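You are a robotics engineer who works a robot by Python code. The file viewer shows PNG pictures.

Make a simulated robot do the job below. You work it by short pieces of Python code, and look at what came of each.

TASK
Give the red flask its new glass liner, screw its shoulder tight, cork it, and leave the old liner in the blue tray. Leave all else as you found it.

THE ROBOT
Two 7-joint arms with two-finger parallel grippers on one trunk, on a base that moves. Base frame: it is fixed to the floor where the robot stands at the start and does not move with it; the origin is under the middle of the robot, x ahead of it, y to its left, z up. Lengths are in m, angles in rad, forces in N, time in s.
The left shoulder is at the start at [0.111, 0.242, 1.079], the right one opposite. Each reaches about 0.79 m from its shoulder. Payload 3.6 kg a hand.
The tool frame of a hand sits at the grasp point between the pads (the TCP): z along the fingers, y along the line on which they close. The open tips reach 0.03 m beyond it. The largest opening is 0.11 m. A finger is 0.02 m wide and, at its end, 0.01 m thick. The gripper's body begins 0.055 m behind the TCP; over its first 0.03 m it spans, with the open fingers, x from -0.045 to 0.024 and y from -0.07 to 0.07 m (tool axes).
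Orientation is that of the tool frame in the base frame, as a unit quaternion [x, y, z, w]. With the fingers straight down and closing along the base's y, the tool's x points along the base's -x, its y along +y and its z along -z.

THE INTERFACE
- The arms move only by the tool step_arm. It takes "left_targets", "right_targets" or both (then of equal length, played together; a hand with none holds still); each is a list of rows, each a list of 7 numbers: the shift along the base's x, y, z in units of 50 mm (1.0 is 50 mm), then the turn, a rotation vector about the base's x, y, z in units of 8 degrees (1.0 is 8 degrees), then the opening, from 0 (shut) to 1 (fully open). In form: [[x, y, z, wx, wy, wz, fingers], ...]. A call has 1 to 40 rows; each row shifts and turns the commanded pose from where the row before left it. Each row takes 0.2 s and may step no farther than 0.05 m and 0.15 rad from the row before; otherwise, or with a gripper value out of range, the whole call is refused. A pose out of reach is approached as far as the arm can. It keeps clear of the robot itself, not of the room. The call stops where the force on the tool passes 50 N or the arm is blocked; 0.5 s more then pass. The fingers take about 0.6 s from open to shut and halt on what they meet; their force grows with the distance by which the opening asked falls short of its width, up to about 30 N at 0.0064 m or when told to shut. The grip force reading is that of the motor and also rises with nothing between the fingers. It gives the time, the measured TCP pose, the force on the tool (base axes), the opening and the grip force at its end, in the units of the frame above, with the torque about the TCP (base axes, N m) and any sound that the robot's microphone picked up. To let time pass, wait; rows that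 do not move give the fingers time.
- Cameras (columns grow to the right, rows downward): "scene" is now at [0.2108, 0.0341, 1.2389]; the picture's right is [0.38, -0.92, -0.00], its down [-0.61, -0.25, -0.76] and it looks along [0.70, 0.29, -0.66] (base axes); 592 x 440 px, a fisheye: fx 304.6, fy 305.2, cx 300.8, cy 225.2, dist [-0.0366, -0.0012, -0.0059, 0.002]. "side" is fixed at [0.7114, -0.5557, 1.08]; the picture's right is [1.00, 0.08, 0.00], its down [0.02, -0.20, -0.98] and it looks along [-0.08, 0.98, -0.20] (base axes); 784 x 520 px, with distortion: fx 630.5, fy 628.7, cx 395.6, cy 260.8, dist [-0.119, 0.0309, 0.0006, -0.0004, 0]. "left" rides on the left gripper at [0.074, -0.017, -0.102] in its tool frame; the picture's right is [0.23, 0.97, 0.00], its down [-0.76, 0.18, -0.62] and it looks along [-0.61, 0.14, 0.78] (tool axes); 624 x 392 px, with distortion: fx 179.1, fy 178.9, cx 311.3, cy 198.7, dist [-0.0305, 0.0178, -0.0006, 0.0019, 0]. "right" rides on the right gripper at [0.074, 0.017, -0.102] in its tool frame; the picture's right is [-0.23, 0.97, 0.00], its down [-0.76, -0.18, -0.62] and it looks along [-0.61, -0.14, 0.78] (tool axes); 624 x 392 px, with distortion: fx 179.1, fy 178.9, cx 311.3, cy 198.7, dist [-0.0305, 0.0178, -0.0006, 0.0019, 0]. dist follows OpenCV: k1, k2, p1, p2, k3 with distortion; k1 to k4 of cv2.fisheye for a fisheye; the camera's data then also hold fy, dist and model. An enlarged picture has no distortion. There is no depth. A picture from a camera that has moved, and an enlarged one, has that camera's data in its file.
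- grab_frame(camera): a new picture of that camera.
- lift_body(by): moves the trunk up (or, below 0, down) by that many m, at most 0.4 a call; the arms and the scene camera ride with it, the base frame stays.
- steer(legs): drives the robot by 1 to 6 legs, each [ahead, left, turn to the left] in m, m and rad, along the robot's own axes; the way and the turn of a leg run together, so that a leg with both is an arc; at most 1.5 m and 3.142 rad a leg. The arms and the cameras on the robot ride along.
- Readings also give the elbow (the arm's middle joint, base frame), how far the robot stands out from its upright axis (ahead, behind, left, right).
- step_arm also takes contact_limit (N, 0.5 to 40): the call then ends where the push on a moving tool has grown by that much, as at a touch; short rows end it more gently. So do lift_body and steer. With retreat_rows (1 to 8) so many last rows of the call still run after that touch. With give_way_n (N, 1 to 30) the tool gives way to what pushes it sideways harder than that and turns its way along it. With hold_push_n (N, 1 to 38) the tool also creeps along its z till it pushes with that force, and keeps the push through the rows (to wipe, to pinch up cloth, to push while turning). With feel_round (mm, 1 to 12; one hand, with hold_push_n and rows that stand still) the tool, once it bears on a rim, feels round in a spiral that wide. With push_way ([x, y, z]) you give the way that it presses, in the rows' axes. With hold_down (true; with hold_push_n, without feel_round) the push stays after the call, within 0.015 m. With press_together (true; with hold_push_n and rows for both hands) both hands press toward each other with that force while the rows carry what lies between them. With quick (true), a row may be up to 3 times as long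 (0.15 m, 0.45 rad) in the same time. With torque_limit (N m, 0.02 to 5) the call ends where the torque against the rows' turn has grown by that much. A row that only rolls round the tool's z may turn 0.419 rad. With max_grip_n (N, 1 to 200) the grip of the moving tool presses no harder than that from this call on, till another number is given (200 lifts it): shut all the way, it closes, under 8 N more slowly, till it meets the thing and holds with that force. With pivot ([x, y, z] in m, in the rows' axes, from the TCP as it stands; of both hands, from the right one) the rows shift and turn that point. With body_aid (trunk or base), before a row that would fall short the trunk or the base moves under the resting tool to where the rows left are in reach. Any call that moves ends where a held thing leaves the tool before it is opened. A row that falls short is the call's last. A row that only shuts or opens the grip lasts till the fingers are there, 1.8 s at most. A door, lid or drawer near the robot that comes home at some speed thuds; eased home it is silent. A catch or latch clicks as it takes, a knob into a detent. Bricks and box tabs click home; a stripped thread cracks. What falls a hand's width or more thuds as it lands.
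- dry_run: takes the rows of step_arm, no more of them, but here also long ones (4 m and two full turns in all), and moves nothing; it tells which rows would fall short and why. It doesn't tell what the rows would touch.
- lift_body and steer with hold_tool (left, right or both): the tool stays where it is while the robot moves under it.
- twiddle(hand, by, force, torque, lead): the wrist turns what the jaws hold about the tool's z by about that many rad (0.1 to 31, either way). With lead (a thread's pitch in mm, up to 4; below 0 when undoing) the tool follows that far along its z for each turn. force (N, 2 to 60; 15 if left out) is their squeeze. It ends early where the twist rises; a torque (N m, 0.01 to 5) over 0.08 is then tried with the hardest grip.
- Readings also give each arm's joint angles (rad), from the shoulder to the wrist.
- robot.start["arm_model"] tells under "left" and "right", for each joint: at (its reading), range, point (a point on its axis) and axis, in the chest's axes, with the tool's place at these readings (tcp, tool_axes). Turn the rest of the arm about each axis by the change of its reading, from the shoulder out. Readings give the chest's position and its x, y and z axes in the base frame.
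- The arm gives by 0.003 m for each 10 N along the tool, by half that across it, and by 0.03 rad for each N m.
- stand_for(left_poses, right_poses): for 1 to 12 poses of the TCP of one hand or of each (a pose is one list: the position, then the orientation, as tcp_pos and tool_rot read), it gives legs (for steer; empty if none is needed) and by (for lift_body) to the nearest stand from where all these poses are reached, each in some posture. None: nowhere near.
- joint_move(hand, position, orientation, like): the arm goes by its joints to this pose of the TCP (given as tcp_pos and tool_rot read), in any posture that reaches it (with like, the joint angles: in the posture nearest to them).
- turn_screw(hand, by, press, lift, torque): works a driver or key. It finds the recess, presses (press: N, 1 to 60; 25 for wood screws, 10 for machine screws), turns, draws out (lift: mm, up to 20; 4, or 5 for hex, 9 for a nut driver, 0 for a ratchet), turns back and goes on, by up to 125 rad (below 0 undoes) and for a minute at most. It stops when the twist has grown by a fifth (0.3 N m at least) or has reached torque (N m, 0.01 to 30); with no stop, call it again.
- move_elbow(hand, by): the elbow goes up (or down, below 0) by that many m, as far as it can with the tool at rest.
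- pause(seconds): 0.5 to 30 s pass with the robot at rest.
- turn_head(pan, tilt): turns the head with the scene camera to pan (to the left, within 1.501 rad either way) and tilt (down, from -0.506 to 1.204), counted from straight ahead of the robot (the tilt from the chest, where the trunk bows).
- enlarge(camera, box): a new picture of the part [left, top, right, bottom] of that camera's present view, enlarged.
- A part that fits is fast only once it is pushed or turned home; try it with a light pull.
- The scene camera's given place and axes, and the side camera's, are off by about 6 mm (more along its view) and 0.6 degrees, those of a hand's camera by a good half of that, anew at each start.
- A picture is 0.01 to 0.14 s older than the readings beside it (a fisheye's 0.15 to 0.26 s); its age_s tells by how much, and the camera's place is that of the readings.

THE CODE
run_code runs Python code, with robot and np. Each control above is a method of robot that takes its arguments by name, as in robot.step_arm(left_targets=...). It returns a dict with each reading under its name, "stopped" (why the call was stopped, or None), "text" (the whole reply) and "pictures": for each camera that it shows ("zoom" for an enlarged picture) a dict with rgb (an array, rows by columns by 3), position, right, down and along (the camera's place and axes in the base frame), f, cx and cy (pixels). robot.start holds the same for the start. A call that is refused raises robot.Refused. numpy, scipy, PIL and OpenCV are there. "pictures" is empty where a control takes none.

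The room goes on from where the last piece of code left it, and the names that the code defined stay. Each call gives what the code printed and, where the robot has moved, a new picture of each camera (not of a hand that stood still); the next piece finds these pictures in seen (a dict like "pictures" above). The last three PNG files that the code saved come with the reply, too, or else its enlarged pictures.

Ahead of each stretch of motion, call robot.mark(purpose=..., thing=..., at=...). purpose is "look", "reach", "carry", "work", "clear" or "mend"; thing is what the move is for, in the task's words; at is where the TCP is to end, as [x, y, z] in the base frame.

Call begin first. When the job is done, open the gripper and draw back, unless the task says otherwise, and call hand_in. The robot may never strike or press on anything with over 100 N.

Request:
begin()

```text
The code runs in /workdir/runs/start0.
time_s: 0.0
left_tcp_pos: [0.3524, 0.385, 1.0796]
left_tool_rot: [0.0, 1.0, 0.0, 0.0]
left_wrist_force: [0.1, -0.2, 0.1]
left_moment: [-0.02, 0.0, -0.02]
left_finger_gap: 0.1099
left_finger_force: 0.0
left_joint angles: [0.559, 2.3, -0.044, 2.142, 2.861, -1.744, 0.929]
left_elbow: [0.078, 0.4736, 1.2844]
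right_tcp_pos: [0.4493, -0.0298, 1.0565]
right_tool_rot: [0.0, 1.0, 0.0, -0.001]
right_wrist_force: [-0.6, 0.4, 0.0]
right_moment: [0.02, -0.02, -0.01]
right_finger_gap: 0.1098
right_finger_force: 0.0
right_joint angles: [2.356, 0.318, -1.648, 1.74, -1.682, 1.923, -2.358]
right_elbow: [0.3763, -0.311, 1.2328]
trunk travel left (down, up): [-0.197, 0.566]
robot x, y, heading: [0.0006, -0.004, -0.002]
stands out: [0.508, 0.278, 0.552, 0.367]
chest position: [0.0927, 0.0002, 1.0837]
chest axes: [[0.9669, 0.0, -0.2552], [0.0, 1.0, -0.0001], [0.2552, 0.0001, 0.9669]]
head pan, tilt: [0.393, 0.714]
at 0 s; pictures: scene, right, left, side
```

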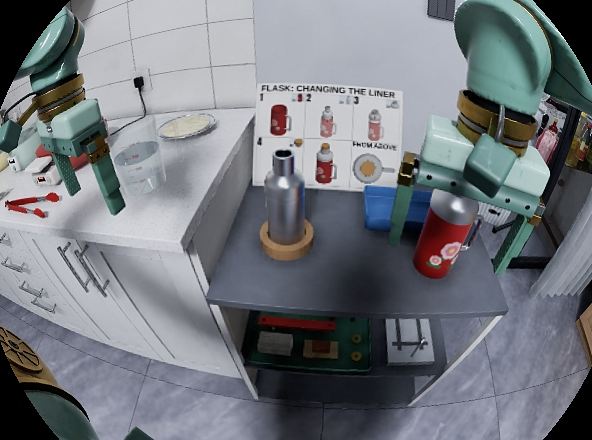

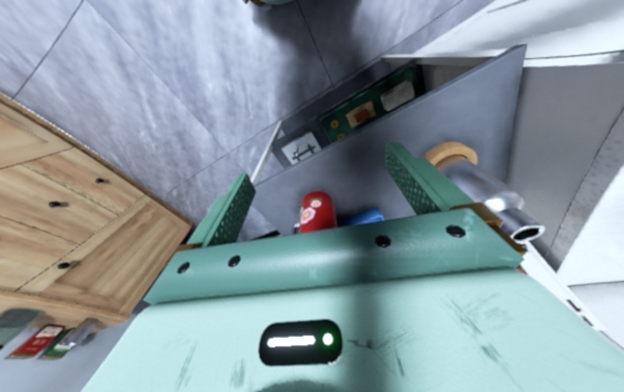

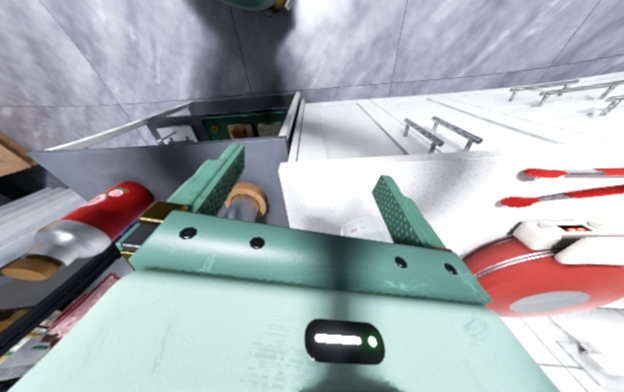

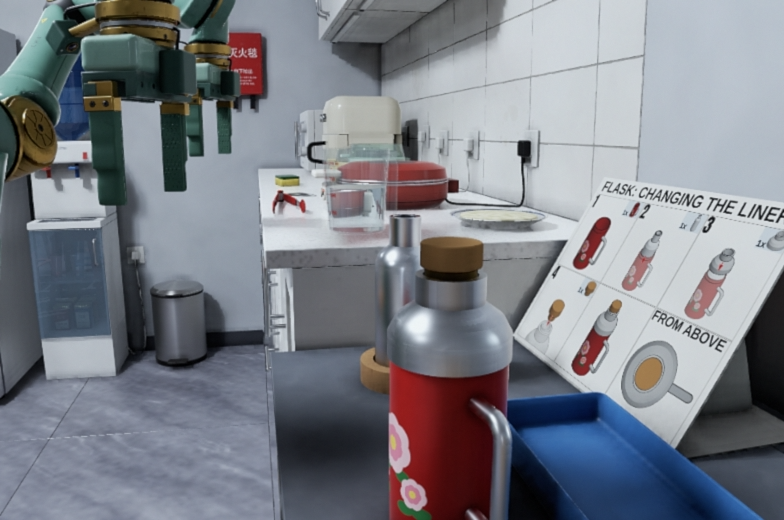

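```python
print(robot.start.keys())
print(robot.start['arm_model'])
from PIL import Image
def sv(p,name): Image.fromarray(np.asarray(p['rgb']).astype(np.uint8)).save(name)
r=robot.enlarge(camera='scene',box=[245,75,415,200]); sv(r['pictures']['zoom'],'a.png'); print(r['pictures']['zoom']['rgb'].shape)
r=robot.enlarge(camera='side',box=[500,165,784,450]); sv(r['pictures']['zoom'],'b.png')
r=robot.enlarge(camera='side',box=[320,195,580,520]); sv(r['pictures']['zoom'],'c.png')
print({k:v for k,v in r['pictures']['zoom'].items() if k!='rgb'})
print({k:v for k,v in robot.start['pictures']['scene'].items() if k!='rgb'})
```

```text
dict_keys(['stopped', 'text', 'time_s', 'left_tcp_pos', 'left_tool_rot', 'left_wrist_force', 'left_moment', 'left_finger_gap', 'left_finger_force', 'left_joint angles', 'left_elbow', 'right_tcp_pos', 'right_tool_rot', 'right_wrist_force', 'right_moment', 'right_finger_gap', 'right_finger_force', 'right_joint angles', 'right_elbow', 'trunk travel left (down, up)', 'robot x, y, heading', 'stands out', 'chest position', 'chest axes', 'head pan, tilt', 'pictures', 'arm_model'])
{'left': {'at': [0.5592, 2.30087, -0.04363, 2.14204, 2.8599, -1.74289, 0.92869], 'range': [[-1.15192, 2.96706], [-0.40143, 2.56563], [-2.56563, 2.56563], [0.03491, 2.51327], [-2.86234, 2.86234], [-2.86234, 2.86234], [-3.00197, 3.00197]], 'point': [[0.0193, 0.1735, 0.0002], [0.0193, 0.2416, 0.0002], [-0.0138, 0.3113, 0.0531], [-0.066, 0.4749, 0.1912], [0.0236, 0.4587, 0.2238], [0.2034, 0.3846, 0.2468], [0.2175, 0.3847, 0.1937]], 'axis': [[0.0, -1.0, -0.0001], [0.8474, 0.0, 0.531], [0.3541, -0.7451, -0.5652], [0.3583, 0.6664, -0.6539], [-0.9182, 0.3784, -0.1175], [-0.798, -0.5197, 0.3053], [-0.2566, -0.0007, 0.9665]], 'slides': [False, False, False, False, False, False, False], 'tcp':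 [0.2522, 0.3847, 0.0632], 'tool_axes': [[-0.9665, -0.001, -0.2566], [-0.0012, 1.0, 0.0004], [0.2566, 0.0007, -0.9665]]}, 'right': {'at': [2.35672, 0.31695, -1.64777, 1.74044, -1.68302, 1.92283, -2.35777], 'range': [[-1.15192, 2.96706], [-0.40143, 2.56563], [-2.56563, 2.56563], [0.03491, 2.51327], [-2.86234, 2.86234], [-2.86234, 2.86234], [-3.00197, 3.00197]], 'point': [[0.0194, -0.1738, 0.0001], [0.0194, -0.2419, 0.0001], [0.0822, -0.2711, 0.0631], [0.2368, -0.3115, 0.2148], [0.2718, -0.2249, 0.2395], [0.3025, -0.0317, 0.2493], [0.3165, -0.0317, 0.1961]], 'axis': [[0.0, -1.0, -0.0001], [0.7078, 0.0001, -0.7064], [0.6712, -0.3118, 0.6725], [-0.6888, 0.0729, 0.7213], [0.1567, 0.9864, 0.0499], [-0.4639, 0.6131, -0.6395], [0.2548, 0.0, -0.967]], 'slides': [False, False, False, False, False, False, False], 'tcp': [0.3509, -0.0317, 0.0656], 'tool_axes': [[-0.967, -0.0003, -0.2548], [-0.0003, 1.0, -0.0001], [0.2548, 0.0, -0.967]]}}
(592, 592, 3)
{'position': array([ 0.7114, -0.5557,  1.08  ]), 'right': array([0.9971, 0.0767, 0.    ]), 'down': array([ 0.0156, -0.2024, -0.9792]), 'along': array([-0.0751,  0.9763, -0.203 ]), 'f': 980.8, 'cx': 304.1, 'cy': 103.8, 'age_s': 0.092}
{'position': array([0.2108, 0.0341, 1.2389]), 'right': array([ 3.825e-01, -9.240e-01, -1.000e-04]), 'down': array([-0.6057, -0.2507, -0.7552]), 'along': array([ 0.6977,  0.2889, -0.6555]), 'f': 304.6, 'cx': 300.8, 'cy': 225.2, 'fy': 305.2, 'dist': array([-0.0366, -0.0012, -0.0059,  0.002 ]), 'model': 'fisheye', 'age_s': 0.232}
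at 0 s; pictures: a.png, b.png, c.png
```

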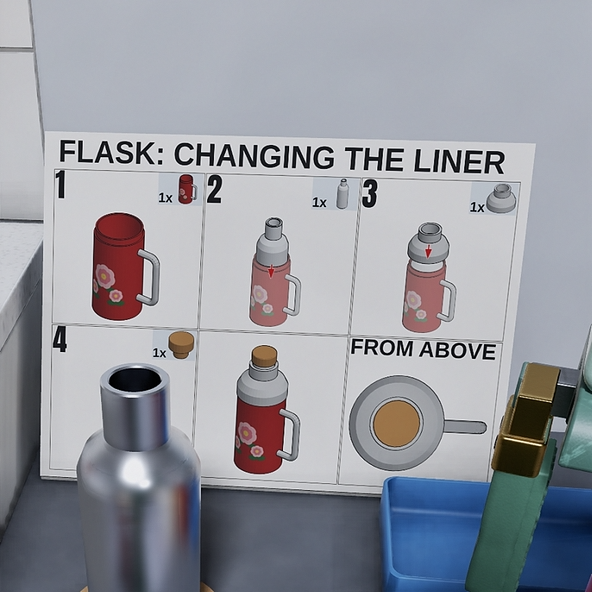

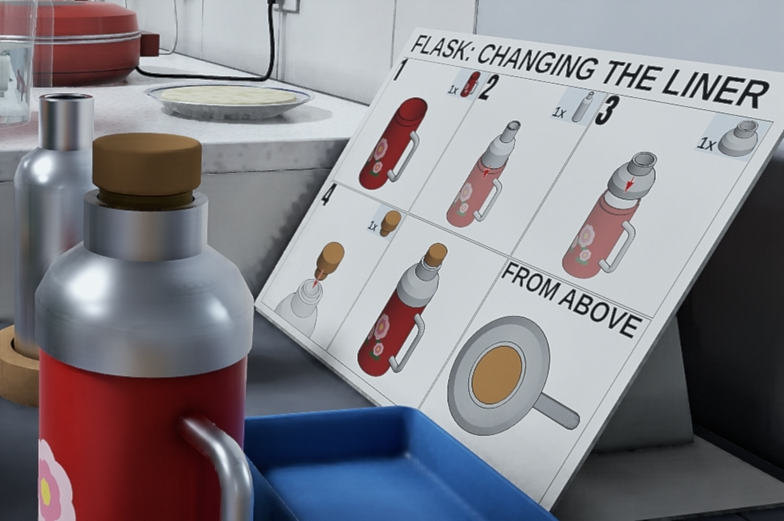

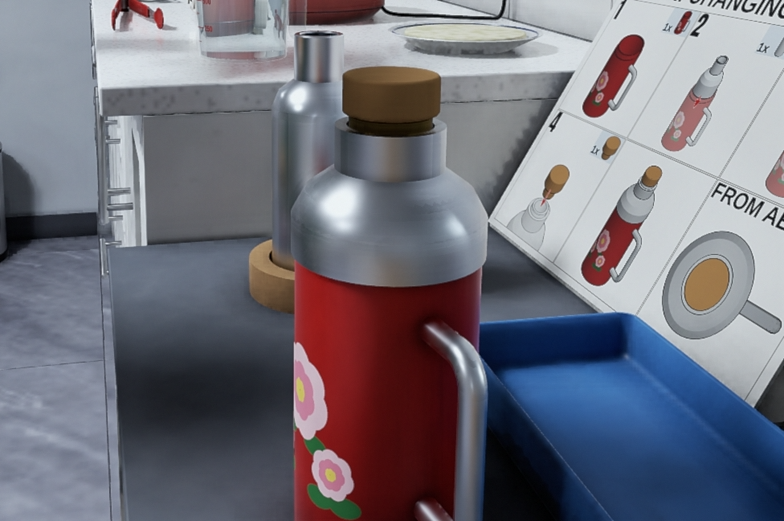

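```python
import cv2
from scipy.spatial.transform import Rotation as Rot
np.set_printoptions(precision=4,suppress=True,linewidth=160)
def ray(p,u,v):
    fx=p['f']; fy=p.get('fy',fx) or fx
    K=np.array([[fx,0,p['cx']],[0,fy,p['cy']],[0,0,1.]])
    pt=np.array([[[u,v]]],float)
    d=p.get('dist')
    if d is None: n=((u-p['cx'])/fx,(v-p['cy'])/fy)
    elif p.get('model')=='fisheye': n=cv2.fisheye.undistortPoints(pt,K,np.array(d,float))[0,0]
    else: n=cv2.undistortPointsIter(pt,K,np.array(d,float),None,None,(3,100,1e-9))[0,0]
    w=np.array(p['right'])*n[0]+np.array(p['down'])*n[1]+np.array(p['along'])
    return np.array(p['position'],float),w/np.linalg.norm(w)
def proj(p,X):
    X=np.atleast_2d(np.array(X,float))-np.array(p['position'])
    c=np.stack([X@p['right'],X@p['down'],X@p['along']],1)
    fx=p['f']; fy=p.get('fy',fx) or fx
    K=np.array([[fx,0,p['cx']],[0,fy,p['cy']],[0,0,1.]])
    d=p.get('dist')
    if d is None: return np.stack([c[:,0]/c[:,2]*fx+p['cx'],c[:,1]/c[:,2]*fy+p['cy']],1)
    if p.get('model')=='fisheye': return cv2.fisheye.projectPoints(c[None],np.zeros(3),np.zeros(3),K,np.array(d,float))[0][0]
    return cv2.projectPoints(c,np.zeros(3),np.zeros(3),K,np.array(d,float))[0][:,0]
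def tri(*rs):
    A=np.zeros((3,3));b=np.zeros(3)
    for o,d in rs:
        M=np.eye(3)-np.outer(d,d);A+=M;b+=M@o
    X=np.linalg.solve(A,b)
    return X,[float(np.linalg.norm(np.cross(X-o,d))) for o,d in rs]
def onz(r,z):
    o,d=r; return o+d*(z-o[2])/d[2]
P0=robot.start['pictures']
S=P0['scene'];D=P0['side'];L=P0['left'];Rr=P0['right']
print('liner top',tri(ray(S,283.5,152.5),ray(D,405,216)), tri(ray(S,283.5,152.5),ray(D,405,216),ray(Rr,527,233)))
def Z(cam,box,name):
    p=robot.enlarge(camera=cam,box=box)['pictures']['zoom']; sv(p,name); return p
z1=Z('scene',[360,150,520,310],'a.png')
z2=Z('scene',[225,140,355,270],'b.png')
z3=Z('left',[0,165,180,295],'c.png')
```

```text
liner top (array([0.6631, 0.2562, 0.9749]), [0.004302243399600849, 0.004302243399600681]) (array([0.6618, 0.2593, 0.9749]), [0.005526381887733754, 0.004393141427726376, 0.004016601232537289])
at 0 s; pictures: a.png, b.png, c.png
```

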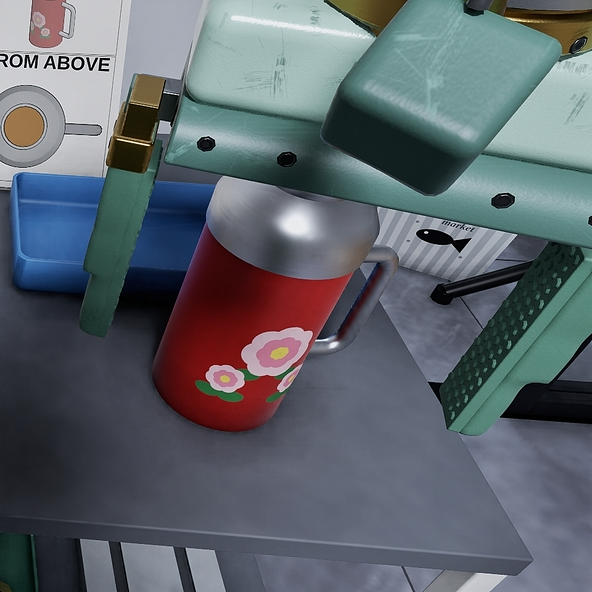

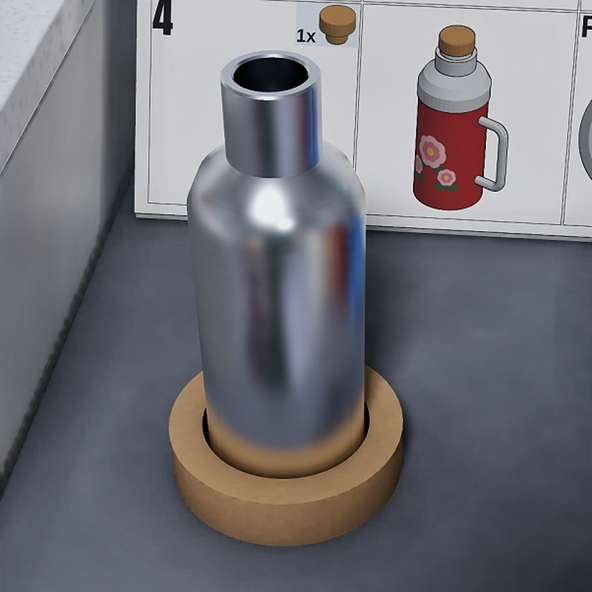

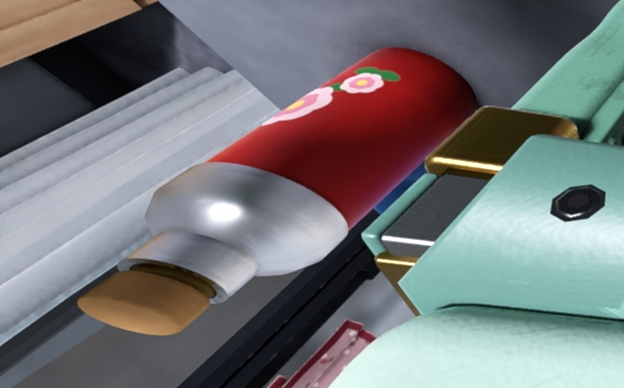

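```python
print('big flower',tri(ray(z1,279,353),ray(z3,296,103),ray(D,392.5,442)))
print('small flower L',tri(ray(z1,225,379),ray(z3,361,84)))
print('small flower R',tri(ray(z1,289,381),ray(D,413,492)))
print('FL',tri(ray(S,207,298),ray(Rr,525,44),ray(L,287,137),ray(D,268,352)))
print('FR',tri(ray(z1,532,560),ray(L,31,152)))
print('cork',tri(ray(z3,135,312),ray(D,451,242)))
z4=Z('side',[250,320,400,420],'a.png')
z5=Z('side',[360,200,540,380],'b.png')
z6=Z('side',[440,340,784,520],'c.png')
```

```text
big flower (array([ 0.6754, -0.0994,  0.8393]), [0.002238515565182589, 0.0002830372659184483, 0.0023757872645570463])
small flower L (array([ 0.6717, -0.073 ,  0.8091]), [0.000438348136892012, 0.00043834813689197207])
small flower R (array([ 0.6916, -0.1173,  0.8041]), [0.00035447502647447304, 0.0003544750264746313])
FL (array([0.4472, 0.343 , 0.7476]), [0.007503727586398827, 0.002942658458044027, 0.004032791588543727, 0.0024820195778487166])
FR (array([ 0.6415, -0.2856,  0.7453]), [0.0034121303649382, 0.0034121303649382894])
cork (array([ 0.7184, -0.0778,  0.998 ]), [0.002166694617798993, 0.002166694617798925])
at 0 s; pictures: a.png, b.png, c.png
```

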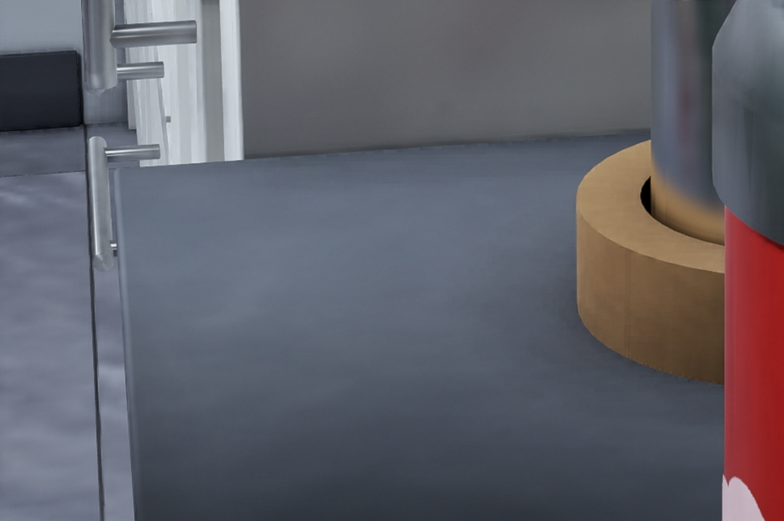

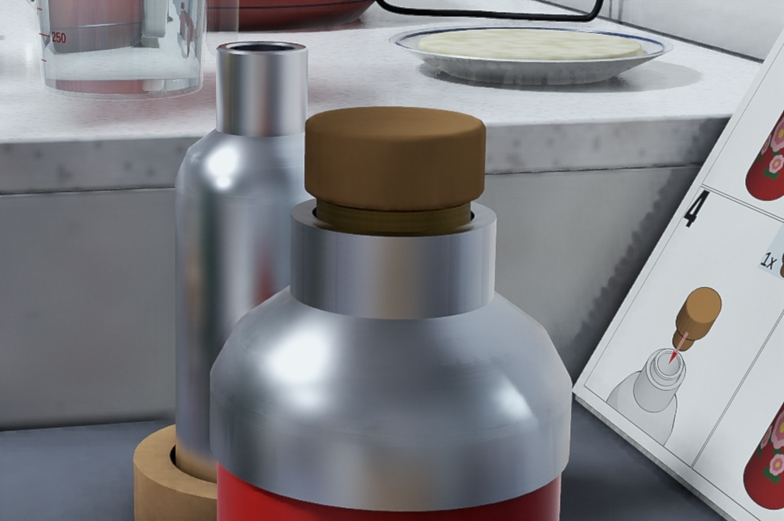

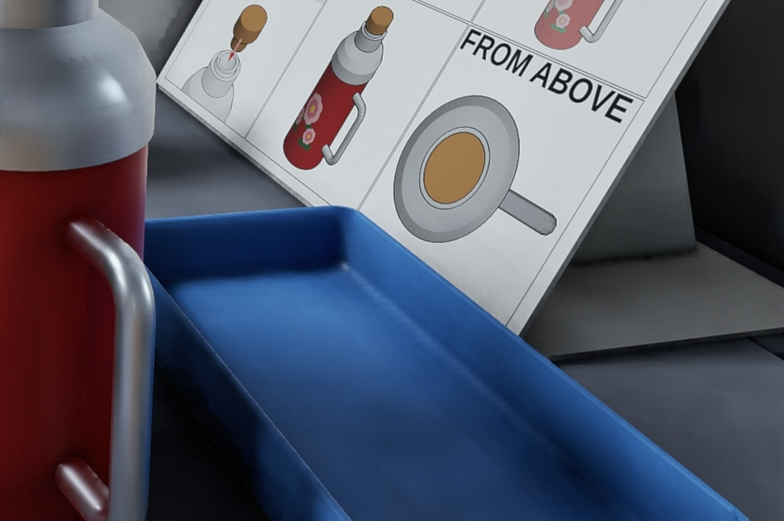

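```python
from scipy.optimize import least_squares
def sil(r,ax):
    o,d=r; h=d[:2]/np.linalg.norm(d[:2]); v=np.array(ax)-o[:2]
    s=h[0]*v[1]-h[1]*v[0]; t=(v@h)/np.linalg.norm(d[:2])
    return s,o[2]+t*d[2]
def front(r,ax,rad):
    o,d=r; n=np.linalg.norm(d[:2]); h=d[:2]/n; v=np.array(ax)-o[:2]
    s=h[0]*v[1]-h[1]*v[0]; t=(v@h-np.sqrt(max(rad**2-s**2,0)))/n
    return o+t*d
body=[(z5,219,500),(z5,560,500),(z1,206,225),(z1,154,365),(z1,352,272),(z1,273,410),(z3,213,160),(z3,366,55),(z3,348,226),(D,390,510),(z6,146,200)]
rs=[ray(*b) for b in body]
f=least_squares(lambda x:[abs(sil(r,x[:2])[0])-x[2] for r in rs],[0.715,-0.08,0.043]);print(f.x,f.fun)
FA=f.x[:2]
for n,a,b in [('cork',(305,125),(486,125)),('corkbot',(305,190),(484,190)),('ring',(317,212),(471,212)),('neck top',(291,215),(497,215)),('neck bot',(291,292),(495,292)),('skirt top',(210,375),(573,385)),('skirt bot',(213,450),(568,460))]:
    s1,h1=sil(ray(z5,*a),FA);s2,h2=sil(ray(z5,*b),FA);print(n,'dia %.4f off %.4f z %.4f'%(abs(s1-s2),(s1+s2)/2,(h1+h2)/2))
print('skirt bottom front',front(ray(z5,390,511),FA,0.046),'neck top',front(ray(z5,394,236),FA,0.026),'neck bot',front(ray(z5,394,319),FA,0.026),'cork bot',front(ray(z5,394,211),FA,0.023))
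print('bottom',front(ray(z1,205,428),FA,f.x[2]),front(ray(z3,430,52),FA,f.x[2]))
lin=[(z2,221,90),(z2,321,90),(z5,216,70),(z5,308,70)]
rs=[ray(*b) for b in lin]
g=least_squares(lambda x:[abs(sil(r,x[:2])[0])-x[2] for r in rs],[0.66,0.256,0.02]);print(g.x,g.fun)
LA=g.x[:2]
print('body',sil(ray(z2,188,210),LA),sil(ray(z2,366,210),LA),sil(ray(z5,176,190),LA),sil(ray(z5,176,400),LA))
print('neck top',sil(ray(z5,216,46),LA),sil(ray(z2,221,76),LA),'neck bot',sil(ray(z5,217,130),LA),front(ray(z2,272,177),LA,g.x[2]),'inner',sil(ray(z2,233,76),LA),sil(ray(z2,309,73),LA))
print('ring',sil(ray(z2,169,425),LA),sil(ray(z2,404,420),LA),sil(ray(z2,202,425),LA),sil(ray(z2,370,420),LA),front(ray(z2,288,546),LA,0.055),front(ray(z2,288,504),LA,0.055))
for n,p,u,v in [('tray far-left',z1,15,174),('near-left',z1,12,262),('near-left bottom',z1,18,290),('far-left side',z6,345,205),('far edge side',z6,745,518),('near edge',z6,345,518),('near edge',z6,150,270),('right end',z1,365,265),('r2',z1,365,290)]:
    print(n,[onz(ray(p,u,v),z) for z in (0.748,0.778)])
print(tri(ray(z1,15,174),ray(z6,345,205)))
print('handle',tri(ray(z1,385,258),ray(z6,130,290)),tri(ray(z1,312,347),ray(z6,68,475)))
```

```text
[ 0.7178 -0.0775  0.0469] [ 0.0006  0.0005 -0.0003 -0.0006  0.0003 -0.0013 -0.0018  0.0013 -0.0002  0.001   0.0006]
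cork dia 0.0484 off 0.0000 z 0.9953
corkbot dia 0.0482 off 0.0001 z 0.9775
ring dia 0.0416 off 0.0001 z 0.9714
neck top dia 0.0556 off 0.0000 z 0.9707
neck bot dia 0.0555 off 0.0001 z 0.9492
skirt top dia 0.0995 off -0.0001 z 0.9252
skirt bot dia 0.0982 off 0.0000 z 0.9035
skirt bottom front [ 0.7178 -0.1235  0.9038] neck top [ 0.7178 -0.1035  0.9708] neck bot [ 0.7182 -0.1035  0.9486] cork bot [ 0.7177 -0.1005  0.9767]
bottom [ 0.671  -0.0748  0.7541] [ 0.6744 -0.0598  0.7497]
[0.6616 0.2551 0.0209] [-0. -0.  0.  0.]
body (np.float64(-0.03918251947936793), np.float64(0.9147566656084767)) (np.float64(0.04035182325122738), np.float64(0.9115823307275294)) (np.float64(-0.039478919991966566), np.float64(0.9050998371788808)) (np.float64(-0.040144312248860455), np.float64(0.8036981727382383))
neck top (np.float64(-0.02090463840255092), np.float64(0.9717066300785223)) (np.float64(-0.020515454208214545), np.float64(0.9783025242821901)) neck bot (np.float64(-0.0205261045232923), np.float64(0.9329803805605215)) [0.6423 0.247  0.9413] inner (np.float64(-0.015562263349759659), np.float64(0.9779528125269135)) (np.float64(0.01602508230630864), np.float64(0.9782894873754103))
ring (np.float64(-0.058700549096280835), np.float64(0.7899504344549699)) (np.float64(0.060919010952621505), np.float64(0.7869777779194413)) (np.float64(-0.042244151420350706), np.float64(0.7859862773525357)) (np.float64(0.0435926530867414), np.float64(0.7846908328663613)) [0.6117 0.2319 0.7489] [0.6121 0.2311 0.7788]
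tray far-left [array([0.9694, 0.1418, 0.748 ]), array([0.9231, 0.1352, 0.778 ])]
near-left [array([0.8176, 0.1091, 0.748 ]), array([0.7806, 0.1045, 0.778 ])]
near-left bottom [array([0.7798, 0.0944, 0.748 ]), array([0.745 , 0.0908, 0.778 ])]
far-left side [array([0.9186, 0.2201, 0.748 ]), array([0.8999, 0.15  , 0.778 ])]
far edge side [array([ 1.0011, -0.0707,  0.748 ]), array([ 0.9749, -0.1145,  0.778 ])]
near edge [array([ 0.8462, -0.0826,  0.748 ]), array([ 0.834 , -0.1254,  0.778 ])]
near edge [array([0.7921, 0.1242, 0.748 ]), array([0.7848, 0.0628, 0.778 ])]
right end [array([ 0.943 , -0.2056,  0.748 ]), array([ 0.8983, -0.191 ,  0.778 ])]
r2 [array([ 0.9028, -0.2029,  0.748 ]), array([ 0.8606, -0.1884,  0.778 ])]
(array([0.8967, 0.1308, 0.7902]), [0.004251640807094019, 0.0042516408070942795])
handle (array([ 0.7547, -0.1547,  0.8799]), [0.003221053823860265, 0.0032210538238603924]) (array([ 0.7376, -0.1359,  0.7995]), [0.002778144062495162, 0.0027781440624952674])
at 0 s; pictures: none, as the robot has not moved
```

```python
a=Z('scene',[325,88,353,116],'a.png')
b=Z('side',[670,200,720,240],'b.png')
c=Z('side',[520,275,610,355],'c.png')
```

```text
at 0 s; pictures: a.png, b.png, c.png
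```

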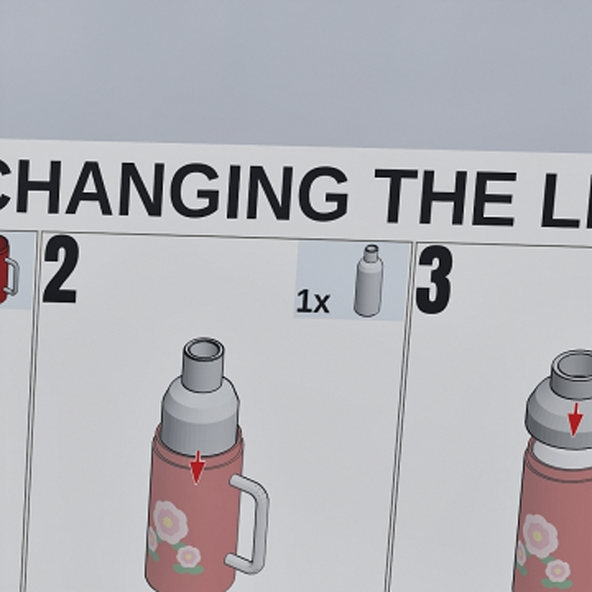

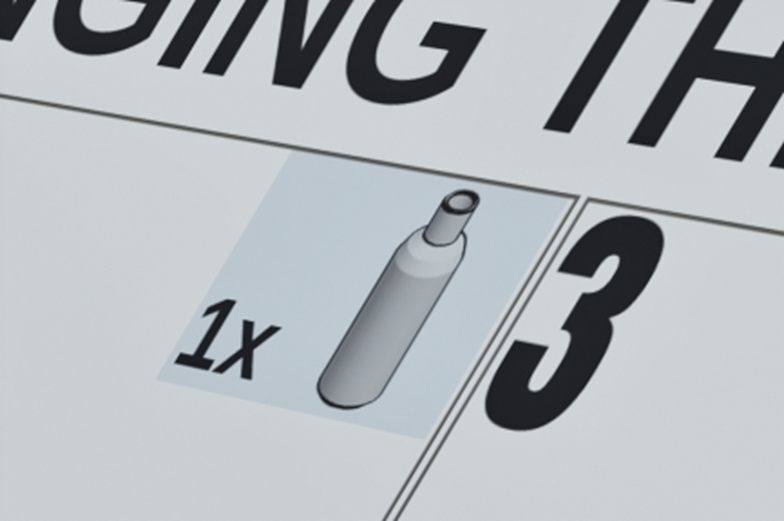

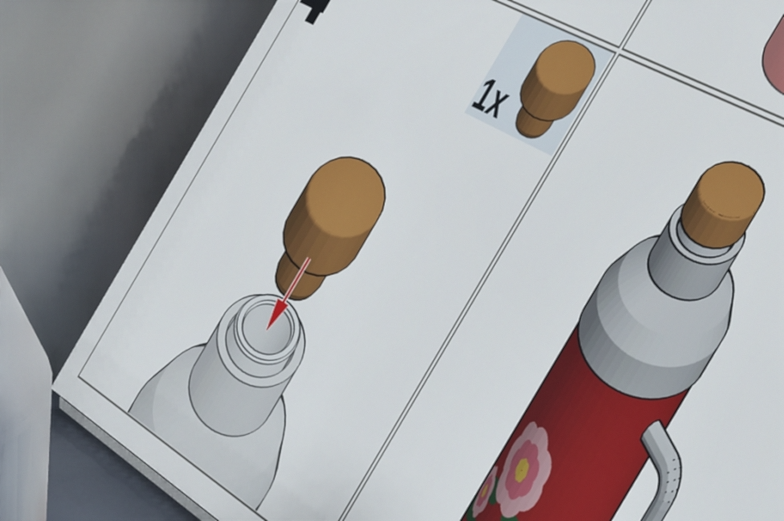

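```python
AM=robot.start['arm_model']; last=robot.start
def fk(h,q):
    m=AM[h]; R=np.eye(3); t=np.zeros(3); pts=[]
    for i in range(7):
        p=np.array(m['point'][i]); a=np.array(m['axis'][i]); a=a/np.linalg.norm(a)
        pts.append(R@p+t)
        Ri=Rot.from_rotvec(a*(q[i]-m['at'][i])).as_matrix()
        t=R@(p-Ri@p)+t; R=R@Ri
    return R@np.array(m['tcp'])+t, R@np.array(m['tool_axes']).T, np.array(pts)
def chest_at(x,y,hd,dz=0):
    Rz=Rot.from_euler('z',hd).as_matrix()
    return Rz@np.array([0.0927,0,1.0837+dz])+[x,y,0], Rz@np.array(robot.start['chest axes']).T
def ik(h,pos,R,ch,q0,w=0.02):
    c,C=ch; p=C.T@(np.array(pos)-c); Rt=C.T@R.as_matrix(); rg=np.array(AM[h]['range'])
    def f(q):
        a,B,_=fk(h,q); return np.r_[(a-p)*10,Rot.from_matrix(B@Rt.T).as_rotvec()*2,w*(q-q0)]
    s=least_squares(f,np.clip(q0,rg[:,0]+0.051,rg[:,1]-0.051),bounds=(rg[:,0]+0.05,rg[:,1]-0.05))
    return s.x,np.linalg.norm(s.fun[:6]),fk(h,s.x)[2]@C.T+c
def down(yaw): return Rot.from_euler('z',yaw,degrees=True)*Rot.from_quat([0,1,0,0])
def horiz(th,tilt,camup=True):
    th,t=np.radians([th,tilt]); z=np.array([np.cos(th)*np.cos(t),np.sin(th)*np.cos(t),-np.sin(t)])
    x=np.array([np.cos(th)*np.sin(t),np.sin(th)*np.sin(t),np.cos(t)])*(1 if camup else -1)
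    return Rot.from_matrix(np.stack([x,np.cross(z,x),z],1))
def pose(p,R): return [float(v) for v in list(p)+list(R.as_quat())]
LP=[pose(p,down(0)) for p in ([0.718,-0.078,0.97],[0.718,-0.078,1.17],[0.85,0.04,0.975],[0.85,0.04,1.1],[0.662,0.255,0.975],[0.662,0.255,1.12],[0.64,0.1,0.81])]
for cu in (True,False):
    print(robot.stand_for(left_poses=LP,right_poses=[pose([0.708,-0.078,0.842],horiz(0,10,cu)),pose([0.62,-0.078,0.858],horiz(0,10,cu))])['text'])
rng=np.random.default_rng(0)
ch=chest_at(0.2,-0.03,0.0)
rg=np.array(AM['right']['range'])
for k in range(14):
    q0=np.array(last['right_joint angles']) if k==0 else rng.uniform(rg[:,0],rg[:,1])
    q,e,p=ik('right',[0.708,-0.078,0.842],horiz(5,10),ch,q0)
    if e<0.02: print(k,q,round(e,3),p[3])
```

```text
legs: [[0.225, 0.075, 0.0], [0.0, 0.0, -0.524]]
by: 0.1
legs: [[0.225, -0.075, 0.0], [0.0, 0.0, -0.262]]
by: 0.1
0 [ 0.0747 -0.1298 -0.567   2.1294 -0.5548 -0.8404 -2.4318] 0.001 [ 0.2799 -0.216   0.7721]
1 [ 1.494   0.3668 -2.0134  2.1293  2.0187  2.2081  1.1103] 0.001 [ 0.5915 -0.3592  0.9684]
2 [-0.0254 -0.3032 -0.4614  2.1292 -0.4931 -0.6734 -2.7419] 0.002 [ 0.2546 -0.1663  0.7893]
7 [ 0.0674 -0.1413 -0.5594  2.1296 -0.5527 -0.8289 -2.4513] 0.001 [ 0.2779 -0.2126  0.773 ]
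10 [-0.0496 -0.3514 -0.4346  2.13    2.3616  0.6346 -0.026 ] 0.002 [ 0.2495 -0.153   0.7956]
at 0 s; pictures: scene, side
```

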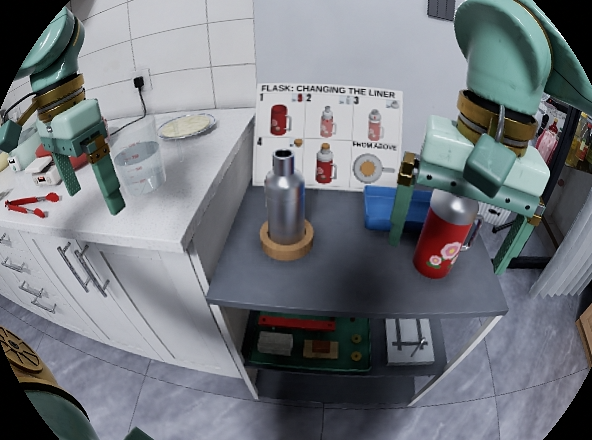

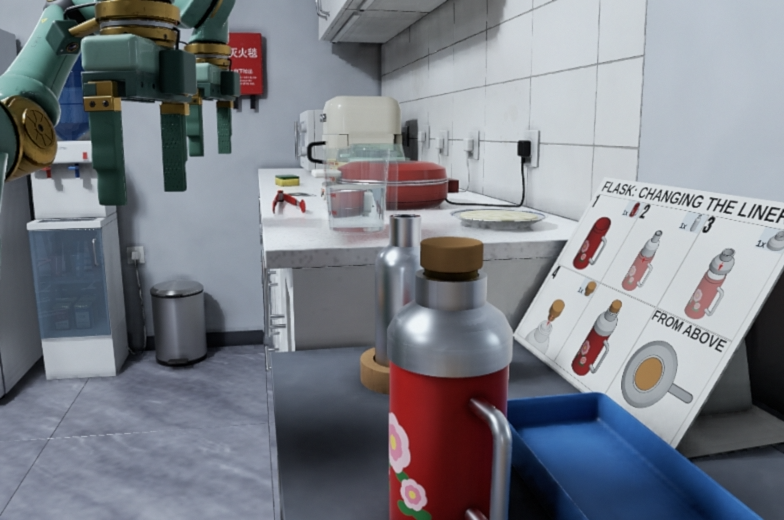

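```python
from scipy.spatial.transform import Slerp
def track(h,q,ch,wps,n=10):
    c,C=ch; a,B,_=fk(h,q); p0=C@a+c; R0=Rot.from_matrix(C@B); out=[]
    for p1,R1 in wps:
        sl=Slerp([0,1],Rot.concatenate([R0,R1])); em=0
        for s in np.linspace(0,1,n+1)[1:]:
            q,e,pts=ik(h,p0+(np.array(p1)-p0)*s,sl(s),ch,q); em=max(em,e)
        out.append((q.copy(),em,pts)); p0=np.array(p1);R0=R1
    return out
W=[[0.718,-0.078,1.06],[0.718,-0.078,0.97],[0.63,0.1,0.81],[0.718,-0.078,1.17],[0.85,0.04,1.1],[0.85,0.04,0.975],[0.662,0.255,0.975]]
for st in [(0.22,-0.05,0,0),(0.22,-0.05,0,0.08),(0.22,-0.04,-0.2,0.0),(0.22,-0.04,-0.2,0.08)]:
    ch=chest_at(*st); print(st)
    for w,(q,e,pts) in zip(W,track('left',np.array(last['left_joint angles']),ch,[(w,down(0)) for w in W])): print('  ',w,q,round(e,3),pts[3])
    for cu,tl in((True,10),(False,15)):
        q,e,p=ik('right',[0.708,-0.078,0.842],horiz(5,tl,cu),ch,np.array([0.3,0.3,-0.8,2.1,-0.6,-1.2,-1.8 if cu else 1.3]));print('  R',q,round(e,3),p[3])
```

```text
(0.22, -0.05, 0, 0)
   [0.718, -0.078, 1.06] [-0.9091  2.5156  1.571   1.96    2.3599 -1.4945  1.7908] 1.206 [0.5796 0.3508 1.1851]
   [0.718, -0.078, 0.97] [-1.1019  2.5156  1.5416  2.019   2.1338 -1.4231  1.8058] 1.198 [0.5955 0.3508 1.1347]
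   [0.63, 0.1, 0.81] [-1.1019  2.4898  1.0429  2.2108  1.8517 -1.3608  1.9209] 1.001 [0.5919 0.3609 1.1198]
   [0.718, -0.078, 1.17] [-0.68    2.5156  1.571   1.8429  2.5966 -1.5675  1.7448] 1.362 [0.549  0.3508 1.2387]
   [0.85, 0.04, 1.1] [-0.916   2.5156  1.5709  1.5426  2.409  -1.7729  1.503 ] 1.307 [0.5803 0.3508 1.1833]
   [0.85, 0.04, 0.975] [-1.1019  2.5156  1.5049  1.6118  2.193  -1.6038  1.4643] 0.963 [0.5957 0.3509 1.1337]
   [0.662, 0.255, 0.975] [-0.9774  1.9646  1.4755  2.1095  2.5002 -2.0843  1.6476] 0.615 [0.4706 0.4686 1.1246]
  R [ 0.3149  0.147  -0.9054  2.1328 -0.5436 -1.2715 -1.8889] 0.0 [ 0.3674 -0.3149  0.7684]
  R [ 0.3091  0.1043 -0.8692  2.1615 -0.4145 -1.3479  1.1635] 0.0 [ 0.3665 -0.3022  0.7676]
(0.22, -0.05, 0, 0.08)
   [0.718, -0.078, 1.06] [-1.1019  2.5156  1.5668  2.0139  2.1544 -1.4491  1.8141] 1.152 [0.5953 0.3508 1.2154]
   [0.718, -0.078, 0.97] [-1.1019  2.5156  1.3366  2.0514  1.9602 -1.2012  1.742 ] 1.189 [0.5963 0.3514 1.2088]
   [0.63, 0.1, 0.81] [-1.1019  2.5156  0.7711  2.1678  1.5578 -0.982   1.8291] 1.063 [0.5946 0.3579 1.194 ]
   [0.718, -0.078, 1.17] [-0.8413  2.5156  1.5709  1.9321  2.4307 -1.513   1.7785] 1.239 [0.5718 0.3508 1.2816]
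   [0.85, 0.04, 1.1] [-1.0645  2.5156  1.5708  1.5913  2.2652 -1.7008  1.498 ] 1.182 [0.593  0.3508 1.2254]
   [0.85, 0.04, 0.975] [-1.1019  2.5156  1.2979  1.6504  2.0788 -1.3412  1.3749] 0.849 [0.5963 0.3517 1.2077]
   [0.662, 0.255, 0.975] [-1.0079  1.956   1.2371  2.153   2.1863 -1.7681  1.4926] 0.633 [0.4704 0.4704 1.1927]
  R [ 0.2795  0.1974 -0.9373  1.9101 -0.7692 -1.1146 -1.6391] 0.0 [ 0.3556 -0.33    0.8487]
  R [ 0.2667  0.1703 -0.8996  1.9515 -0.6256 -1.1522  1.3757] 0.0 [ 0.3526 -0.3223  0.8477]
(0.22, -0.04, -0.2, 0.0)
   [0.718, -0.078, 1.06] [-0.8888  2.5156  1.571   1.877   2.5241 -1.8098  2.0442] 0.592 [0.6499 0.2818 1.1901]
   [0.718, -0.078, 0.97] [-1.1019  2.5156  1.5653  1.9509  2.2881 -1.7324  2.0615] 0.581 [0.6675 0.2782 1.1354]
   [0.63, 0.1, 0.81] [-1.1019  2.1925  1.0055  2.3909  1.7752 -1.4395  2.0576] 0.374 [0.6212 0.3693 1.106 ]
   [0.718, -0.078, 1.17] [-0.6646  2.5156  1.571   1.7384  2.7616 -1.9135  2.0101] 0.785 [0.6196 0.2879 1.242 ]
   [0.85, 0.04, 1.1] [-0.8972  2.5156  1.5709  1.3649  2.6388 -2.22    1.77  ] 0.715 [0.6508 0.2816 1.188 ]
   [0.85, 0.04, 0.975] [-1.1019  2.5156  1.5144  1.4415  2.389  -1.9965  1.6776] 0.264 [0.6678 0.2782 1.1339]
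   [0.662, 0.255, 0.975] [-0.9071  1.6248  1.4782  2.2651  2.602  -2.2536  1.7828] 0.0 [0.481  0.4699 1.0945]
  R [ 0.4207  0.0461 -1.02    1.9909 -0.4919 -1.1834 -1.9468] 0.0 [ 0.3479 -0.3021  0.7727]
  R [ 0.4135  0.0082 -0.9852  2.0162 -0.3604 -1.2681  1.1077] 0.0 [ 0.3487 -0.2907  0.773 ]
(0.22, -0.04, -0.2, 0.08)
   [0.718, -0.078, 1.06] [-1.0815  2.5156  1.571   1.9449  2.3153 -1.745   2.0633] 0.521 [0.6663 0.2785 1.2209]
   [0.718, -0.078, 0.97] [-1.1019  2.5156  1.3344  1.9905  2.0797 -1.4466  1.9554] 0.543 [0.6685 0.2787 1.2088]
   [0.63, 0.1, 0.81] [-1.1019  2.4028  0.6716  2.2667  1.4414 -1.0559  2.0838] 0.426 [0.6537 0.3193 1.1876]
   [0.718, -0.078, 1.17] [-0.8227  2.5156  1.571   1.8433  2.5953 -1.8372  2.0349] 0.632 [0.6421 0.2834 1.2861]
   [0.85, 0.04, 1.1] [-1.0489  2.5156  1.5709  1.4191  2.481  -2.1129  1.7345] 0.561 [0.6641 0.2789 1.2294]
   [0.85, 0.04, 0.975] [-1.1019  2.5156  1.2669  1.4894  2.2494 -1.6466  1.5175] 0.122 [0.6687 0.2791 1.2069]
   [0.662, 0.255, 0.975] [-0.9028  1.5857  1.1804  2.312   2.2122 -1.9262  1.5785] 0.0 [0.4718 0.4734 1.1614]
  R [ 0.3821  0.0895 -1.049   1.774  -0.7415 -1.0055 -1.7127] 0.0 [ 0.333  -0.3125  0.8501]
  R [ 0.372   0.067  -1.0158  1.8129 -0.5854 -1.0568  1.2978] 0.0 [ 0.332  -0.3056  0.8497]
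at 0 s; pictures: none, as the robot has not moved
```

```python
rgL=np.array(AM['left']['range'])
ch=chest_at(0.21,-0.05,0,0.08)
for k in range(24):
    q0=rng.uniform(rgL[:,0],rgL[:,1])
    q,e,p=ik('left',W[0],down(0),ch,q0)
    if e<0.02: print(k,q,round(e,3),p[3])
for st in [(0.21,-0.05,0,0.0),(0.21,-0.05,0,0.1),(0.18,-0.05,0,0.1)]:
    ch=chest_at(*st);print(st)
    for seed in ([2.1,0.2,1.6,1.2,1.7,-1.9,2.3],[2.1,0.2,1.6,1.2,-1.0,1.9,0]):
        q,e,p=ik('left',W[0],down(0),ch,np.array(seed))
        for w,(q,e,pts) in zip(W,track('left',q,ch,[(w,down(0)) for w in W])): print('  ',w,q,round(e,3),pts[3])
        print()
```

```text
3 [ 1.6745  0.0088 -1.0663  1.4503  2.5656 -2.7927  2.5766] 0.001 [0.6321 0.1688 1.1251]
4 [ 2.0096  0.1066 -1.5133  1.4506  2.4307 -2.0509  2.0466] 0.002 [0.6293 0.1959 1.2171]
7 [ 1.8562  0.082  -1.3117  1.4502 -2.4274  2.3185 -2.6234] 0.001 [0.6343 0.1891 1.1752]
17 [ 1.9828  0.1046 -1.4783  1.4511  2.4244 -2.0935  2.0758] 0.002 [0.6306 0.1954 1.2099]
19 [ 2.0596  0.1075 -1.5785  1.4503  2.4453 -1.9742  1.995 ] 0.001 [0.6264 0.1961 1.2306]
20 [ 1.7615  0.0504 -1.1853  1.4504  2.4544 -2.5237  2.3675] 0.001 [0.6344 0.1804 1.149 ]
21 [ 2.1843  0.0967 -1.7416  1.4509  2.4994 -1.7941  1.8676] 0.001 [0.6168 0.1932 1.2636]
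23 [ 1.9522  0.1008 -1.4381  1.4502  2.4208 -2.1454  2.1096] 0.0 [0.6318 0.1943 1.2016]
(0.21, -0.05, 0, 0.0)
   [0.718, -0.078, 1.06] [ 1.956   0.0182 -1.1649  1.3259  2.7127 -2.6561  2.4518] 0.0 [0.6298 0.1705 1.1302]
   [0.718, -0.078, 0.97] [ 1.6876  0.0309 -1.1211  1.4602  2.4657 -2.6436  2.4535] 0.0 [0.6328 0.175  1.0477]
   [0.63, 0.1, 0.81] [ 1.0275  0.5993 -0.9416  2.1741  2.1573 -2.6313  2.3462] 0.0 [0.5223 0.3481 0.8964]
   [0.718, -0.078, 1.17] [ 2.3039  0.0134 -1.327   1.1211  2.8123 -2.4521  2.1676] 0.201 [0.5959 0.1675 1.2283]
   [0.85, 0.04, 1.1] [ 2.1184  0.0267 -1.2742  0.6256  2.5805 -2.6207  1.709 ] 0.168 [0.6185 0.1721 1.1766]
   [0.85, 0.04, 0.975] [ 1.8245  0.1667 -1.2157  0.9841  2.254  -2.3697  1.6751] 0.0 [0.6337 0.2165 1.0879]
   [0.662, 0.255, 0.975] [ 1.7863  1.1354 -1.2254  2.0705  2.5771 -2.3449  1.8223] 0.0 [0.4781 0.4629 1.0823]

   [0.718, -0.078, 1.06] [ 2.1925 -0.3514  2.5156  0.0849 -0.2087  2.8123  2.3182] 1.224 [0.609  0.1002 1.1634]
   [0.718, -0.078, 0.97] [ 1.9983 -0.3514  2.5156  0.0849 -0.0864  2.6073  2.4508] 1.367 [0.6199 0.1002 1.1063]
   [0.63, 0.1, 0.81] [ 1.5878 -0.3023  2.5071  0.0849 -0.4186  2.4895  2.4281] 1.982 [0.6101 0.1152 0.9841]
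   [0.718, -0.078, 1.17] [ 2.4178 -0.3514  2.5156  0.0849 -0.1489  2.8123  2.368 ] 1.94 [0.5829 0.1002 1.2255]
   [0.85, 0.04, 1.1] [ 2.2383 -0.2845  2.5156  0.0849 -0.2662  2.5082  2.3984] 0.846 [0.6098 0.1204 1.1786]
   [0.85, 0.04, 0.975] [ 2.0158 -0.3     2.5156  0.0849 -0.1406  2.255   2.581 ] 0.333 [0.6236 0.1157 1.1123]
   [0.662, 0.255, 0.975] [ 2.8279 -0.3514  2.5156  2.0278  0.4699  1.1798  1.8694] 1.338 [0.5027 0.1002 1.3176]

(0.21, -0.05, 0, 0.1)
   [0.718, -0.078, 1.06] [ 1.6634  0.0335 -1.1243  1.469   2.4298 -2.6262  2.4361] 0.0 [0.6319 0.1758 1.1401]
   [0.718, -0.078, 0.97] [ 1.3782  0.0099 -1.0537  1.4958  2.1325 -2.6411  2.3465] 0.0 [0.6088 0.1694 1.0561]
   [0.63, 0.1, 0.81] [ 0.6449  0.4604 -0.7606  2.0234  1.6301 -2.5076  1.9202] 0.0 [0.4499 0.3122 0.9199]
   [0.718, -0.078, 1.17] [ 2.0001  0.0208 -1.1928  1.3044  2.7241 -2.6176  2.4108] 0.0 [0.6275 0.171  1.243 ]
   [0.85, 0.04, 1.1] [ 1.7417  0.0743 -0.8813  0.9454  2.3051 -2.8123  1.962 ] 0.0 [0.6347 0.1924 1.1704]
   [0.85, 0.04, 0.975] [ 1.3973  0.0178 -0.6562  1.0386  1.7502 -2.6325  1.6913] 0.0 [0.6148 0.1794 1.0695]
   [0.662, 0.255, 0.975] [ 1.0414  1.0013 -0.6522  2.1125  2.3418 -2.539   1.8912] 0.0 [0.4671 0.4448 1.0656]

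   [0.718, -0.078, 1.06] [ 1.9762 -0.3514  2.5156  0.0849 -0.0635  2.5714  2.4741] 1.376 [0.6204 0.1002 1.1997]
   [0.718, -0.078, 0.97] [ 1.7818 -0.3514  2.5156  0.0849  0.1     2.2644  2.6453] 1.396 [0.6188 0.1002 1.1416]
   [0.63, 0.1, 0.81] [ 1.3869 -0.2817  2.5156  0.0849 -0.1843  2.0454  2.7219] 1.721 [0.5866 0.1212 1.0276]
   [0.718, -0.078, 1.17] [ 2.2134 -0.3514  2.5156  0.0849 -0.2025  2.8123  2.3225] 1.735 [0.6072 0.1002 1.2694]
   [0.85, 0.04, 1.1] [ 2.061  -0.2979  2.5156  0.0849 -0.1665  2.3112  2.5433] 1.084 [0.6219 0.1163 1.226 ]
   [0.85, 0.04, 0.975] [ 1.8344 -0.303   2.5156  0.0849 -0.0399  2.0071  2.7292] 0.379 [0.6244 0.1148 1.1573]
   [0.662, 0.255, 0.975] [ 1.7468  0.1507  2.2118  0.0849 -0.3137  2.8012  1.6771] 1.889 [0.624  0.2615 1.1368]

(0.18, -0.05, 0, 0.1)
   [0.718, -0.078, 1.06] [ 1.6435 -0.0177 -1.0568  1.323   2.3809 -2.6955  2.3614] 0.0 [0.6002 0.1607 1.1358]
   [0.718, -0.078, 0.97] [ 1.354  -0.0583 -0.9458  1.3513  2.0524 -2.7068  2.2505] 0.0 [0.5751 0.1499 1.0525]
   [0.63, 0.1, 0.81] [ 0.6458  0.3616 -0.6576  1.9141  1.6097 -2.5819  1.8422] 0.0 [0.4257 0.2853 0.9118]
   [0.718, -0.078, 1.17] [ 1.9853 -0.0296 -1.1585  1.1457  2.6815 -2.6803  2.3353] 0.0 [0.5968 0.1557 1.2392]
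   [0.85, 0.04, 1.1] [ 1.7951 -0.0656 -0.726   0.6209  1.9123 -2.6442  1.6025] 0.0 [0.602  0.1519 1.1905]
   [0.85, 0.04, 0.975] [ 1.5334 -0.0155 -0.7658  0.7605  1.6167 -2.332   1.3945] 0.0 [0.5957 0.1666 1.1085]
   [0.662, 0.255, 0.975] [ 1.1698  0.9768 -0.7826  1.9898  2.268  -2.4452  1.7727] 0.0 [0.4556 0.4387 1.078 ]

   [0.718, -0.078, 1.06] [ 1.9808 -0.3514  2.5156  0.0849  0.0098  2.4493  2.5558] 1.169 [0.5903 0.1002 1.2011]
   [0.718, -0.078, 0.97] [ 1.7947 -0.3514  2.5156  0.0849  0.1383  2.1754  2.6933] 1.192 [0.5893 0.1002 1.1454]
   [0.63, 0.1, 0.81] [ 1.4186 -0.2633  2.5156  0.0849 -0.1381  1.9937  2.7249] 1.531 [0.5624 0.1268 1.0356]
   [0.718, -0.078, 1.17] [ 2.2113 -0.3514  2.5156  0.0849 -0.2112  2.7907  2.3305] 1.541 [0.5774 0.1002 1.2688]
   [0.85, 0.04, 1.1] [ 2.0565 -0.2841  2.5156  0.0849 -0.0896  2.1881  2.6087] 0.883 [0.5931 0.1205 1.2248]
   [0.85, 0.04, 0.975] [ 1.8373 -0.2887  2.5156  0.0849  0.0139  1.9078  2.7664] 0.169 [0.5956 0.1191 1.1581]
   [0.662, 0.255, 0.975] [ 1.7686  0.1392  2.315   0.0849 -0.286   2.652   1.8282] 1.664 [0.5957 0.2561 1.1411]
at 0 s; pictures: none, as the robot has not moved
```

```python
a=Z('left',[190,0,330,90],'a.png'); b=Z('right',[210,0,350,90],'b.png')
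for z in (0.0,0.1,0.25): print(z,onz(ray(L,255,10),z),onz(ray(L,280,12),z),onz(ray(Rr,265,6),z))
print('cart feet',onz(ray(S,256,400),0),onz(ray(S,410,405),0))
def quat(r,h): return Rot.from_quat(r[h+'_tool_rot'])
for th,tl in((5,10),(10,12)):
    print(robot.stand_for(right_poses=[pose([0.40,-0.045,0.76],horiz(th+10,tl))])['text'])
LP2=[pose(p,down(-40)) for p in ([0.718,-0.078,0.97],[0.718,-0.078,1.17],[0.85,0.04,0.975],[0.83,0.02,1.15],[0.662,0.255,0.975],[0.662,0.255,1.1],[0.64,0.1,0.79])]
print(robot.stand_for(left_poses=LP2)['text'])
print(robot.stand_for(left_poses=LP2,right_poses=[pose([0.708,-0.078,0.842],horiz(8,10)),pose([0.63,-0.089,0.856],horiz(8,10))])['text'])
```

```text
0.0 [0.1742 0.0744 0.    ] [0.1538 0.1876 0.    ] [ 0.1503 -0.1768  0.    ]
0.1 [0.1831 0.0992 0.1   ] [0.1644 0.2028 0.1   ] [ 0.1697 -0.1627  0.1   ]
0.25 [0.1965 0.1365 0.25  ] [0.1804 0.2257 0.25  ] [ 0.1987 -0.1416  0.25  ]
cart feet [0.4594 0.3344 0.    ] [ 0.6516 -0.2746  0.    ]
legs: []
by: 0.0
legs: []
by: 0.0
legs: [[0.3, -0.225, 0.0]]
by: 0.0
legs: [[0.225, -0.075, 0.0], [0.0, 0.0, -0.262]]
by: 0.1
at 0 s; pictures: scene, side, a.png, b.png
```

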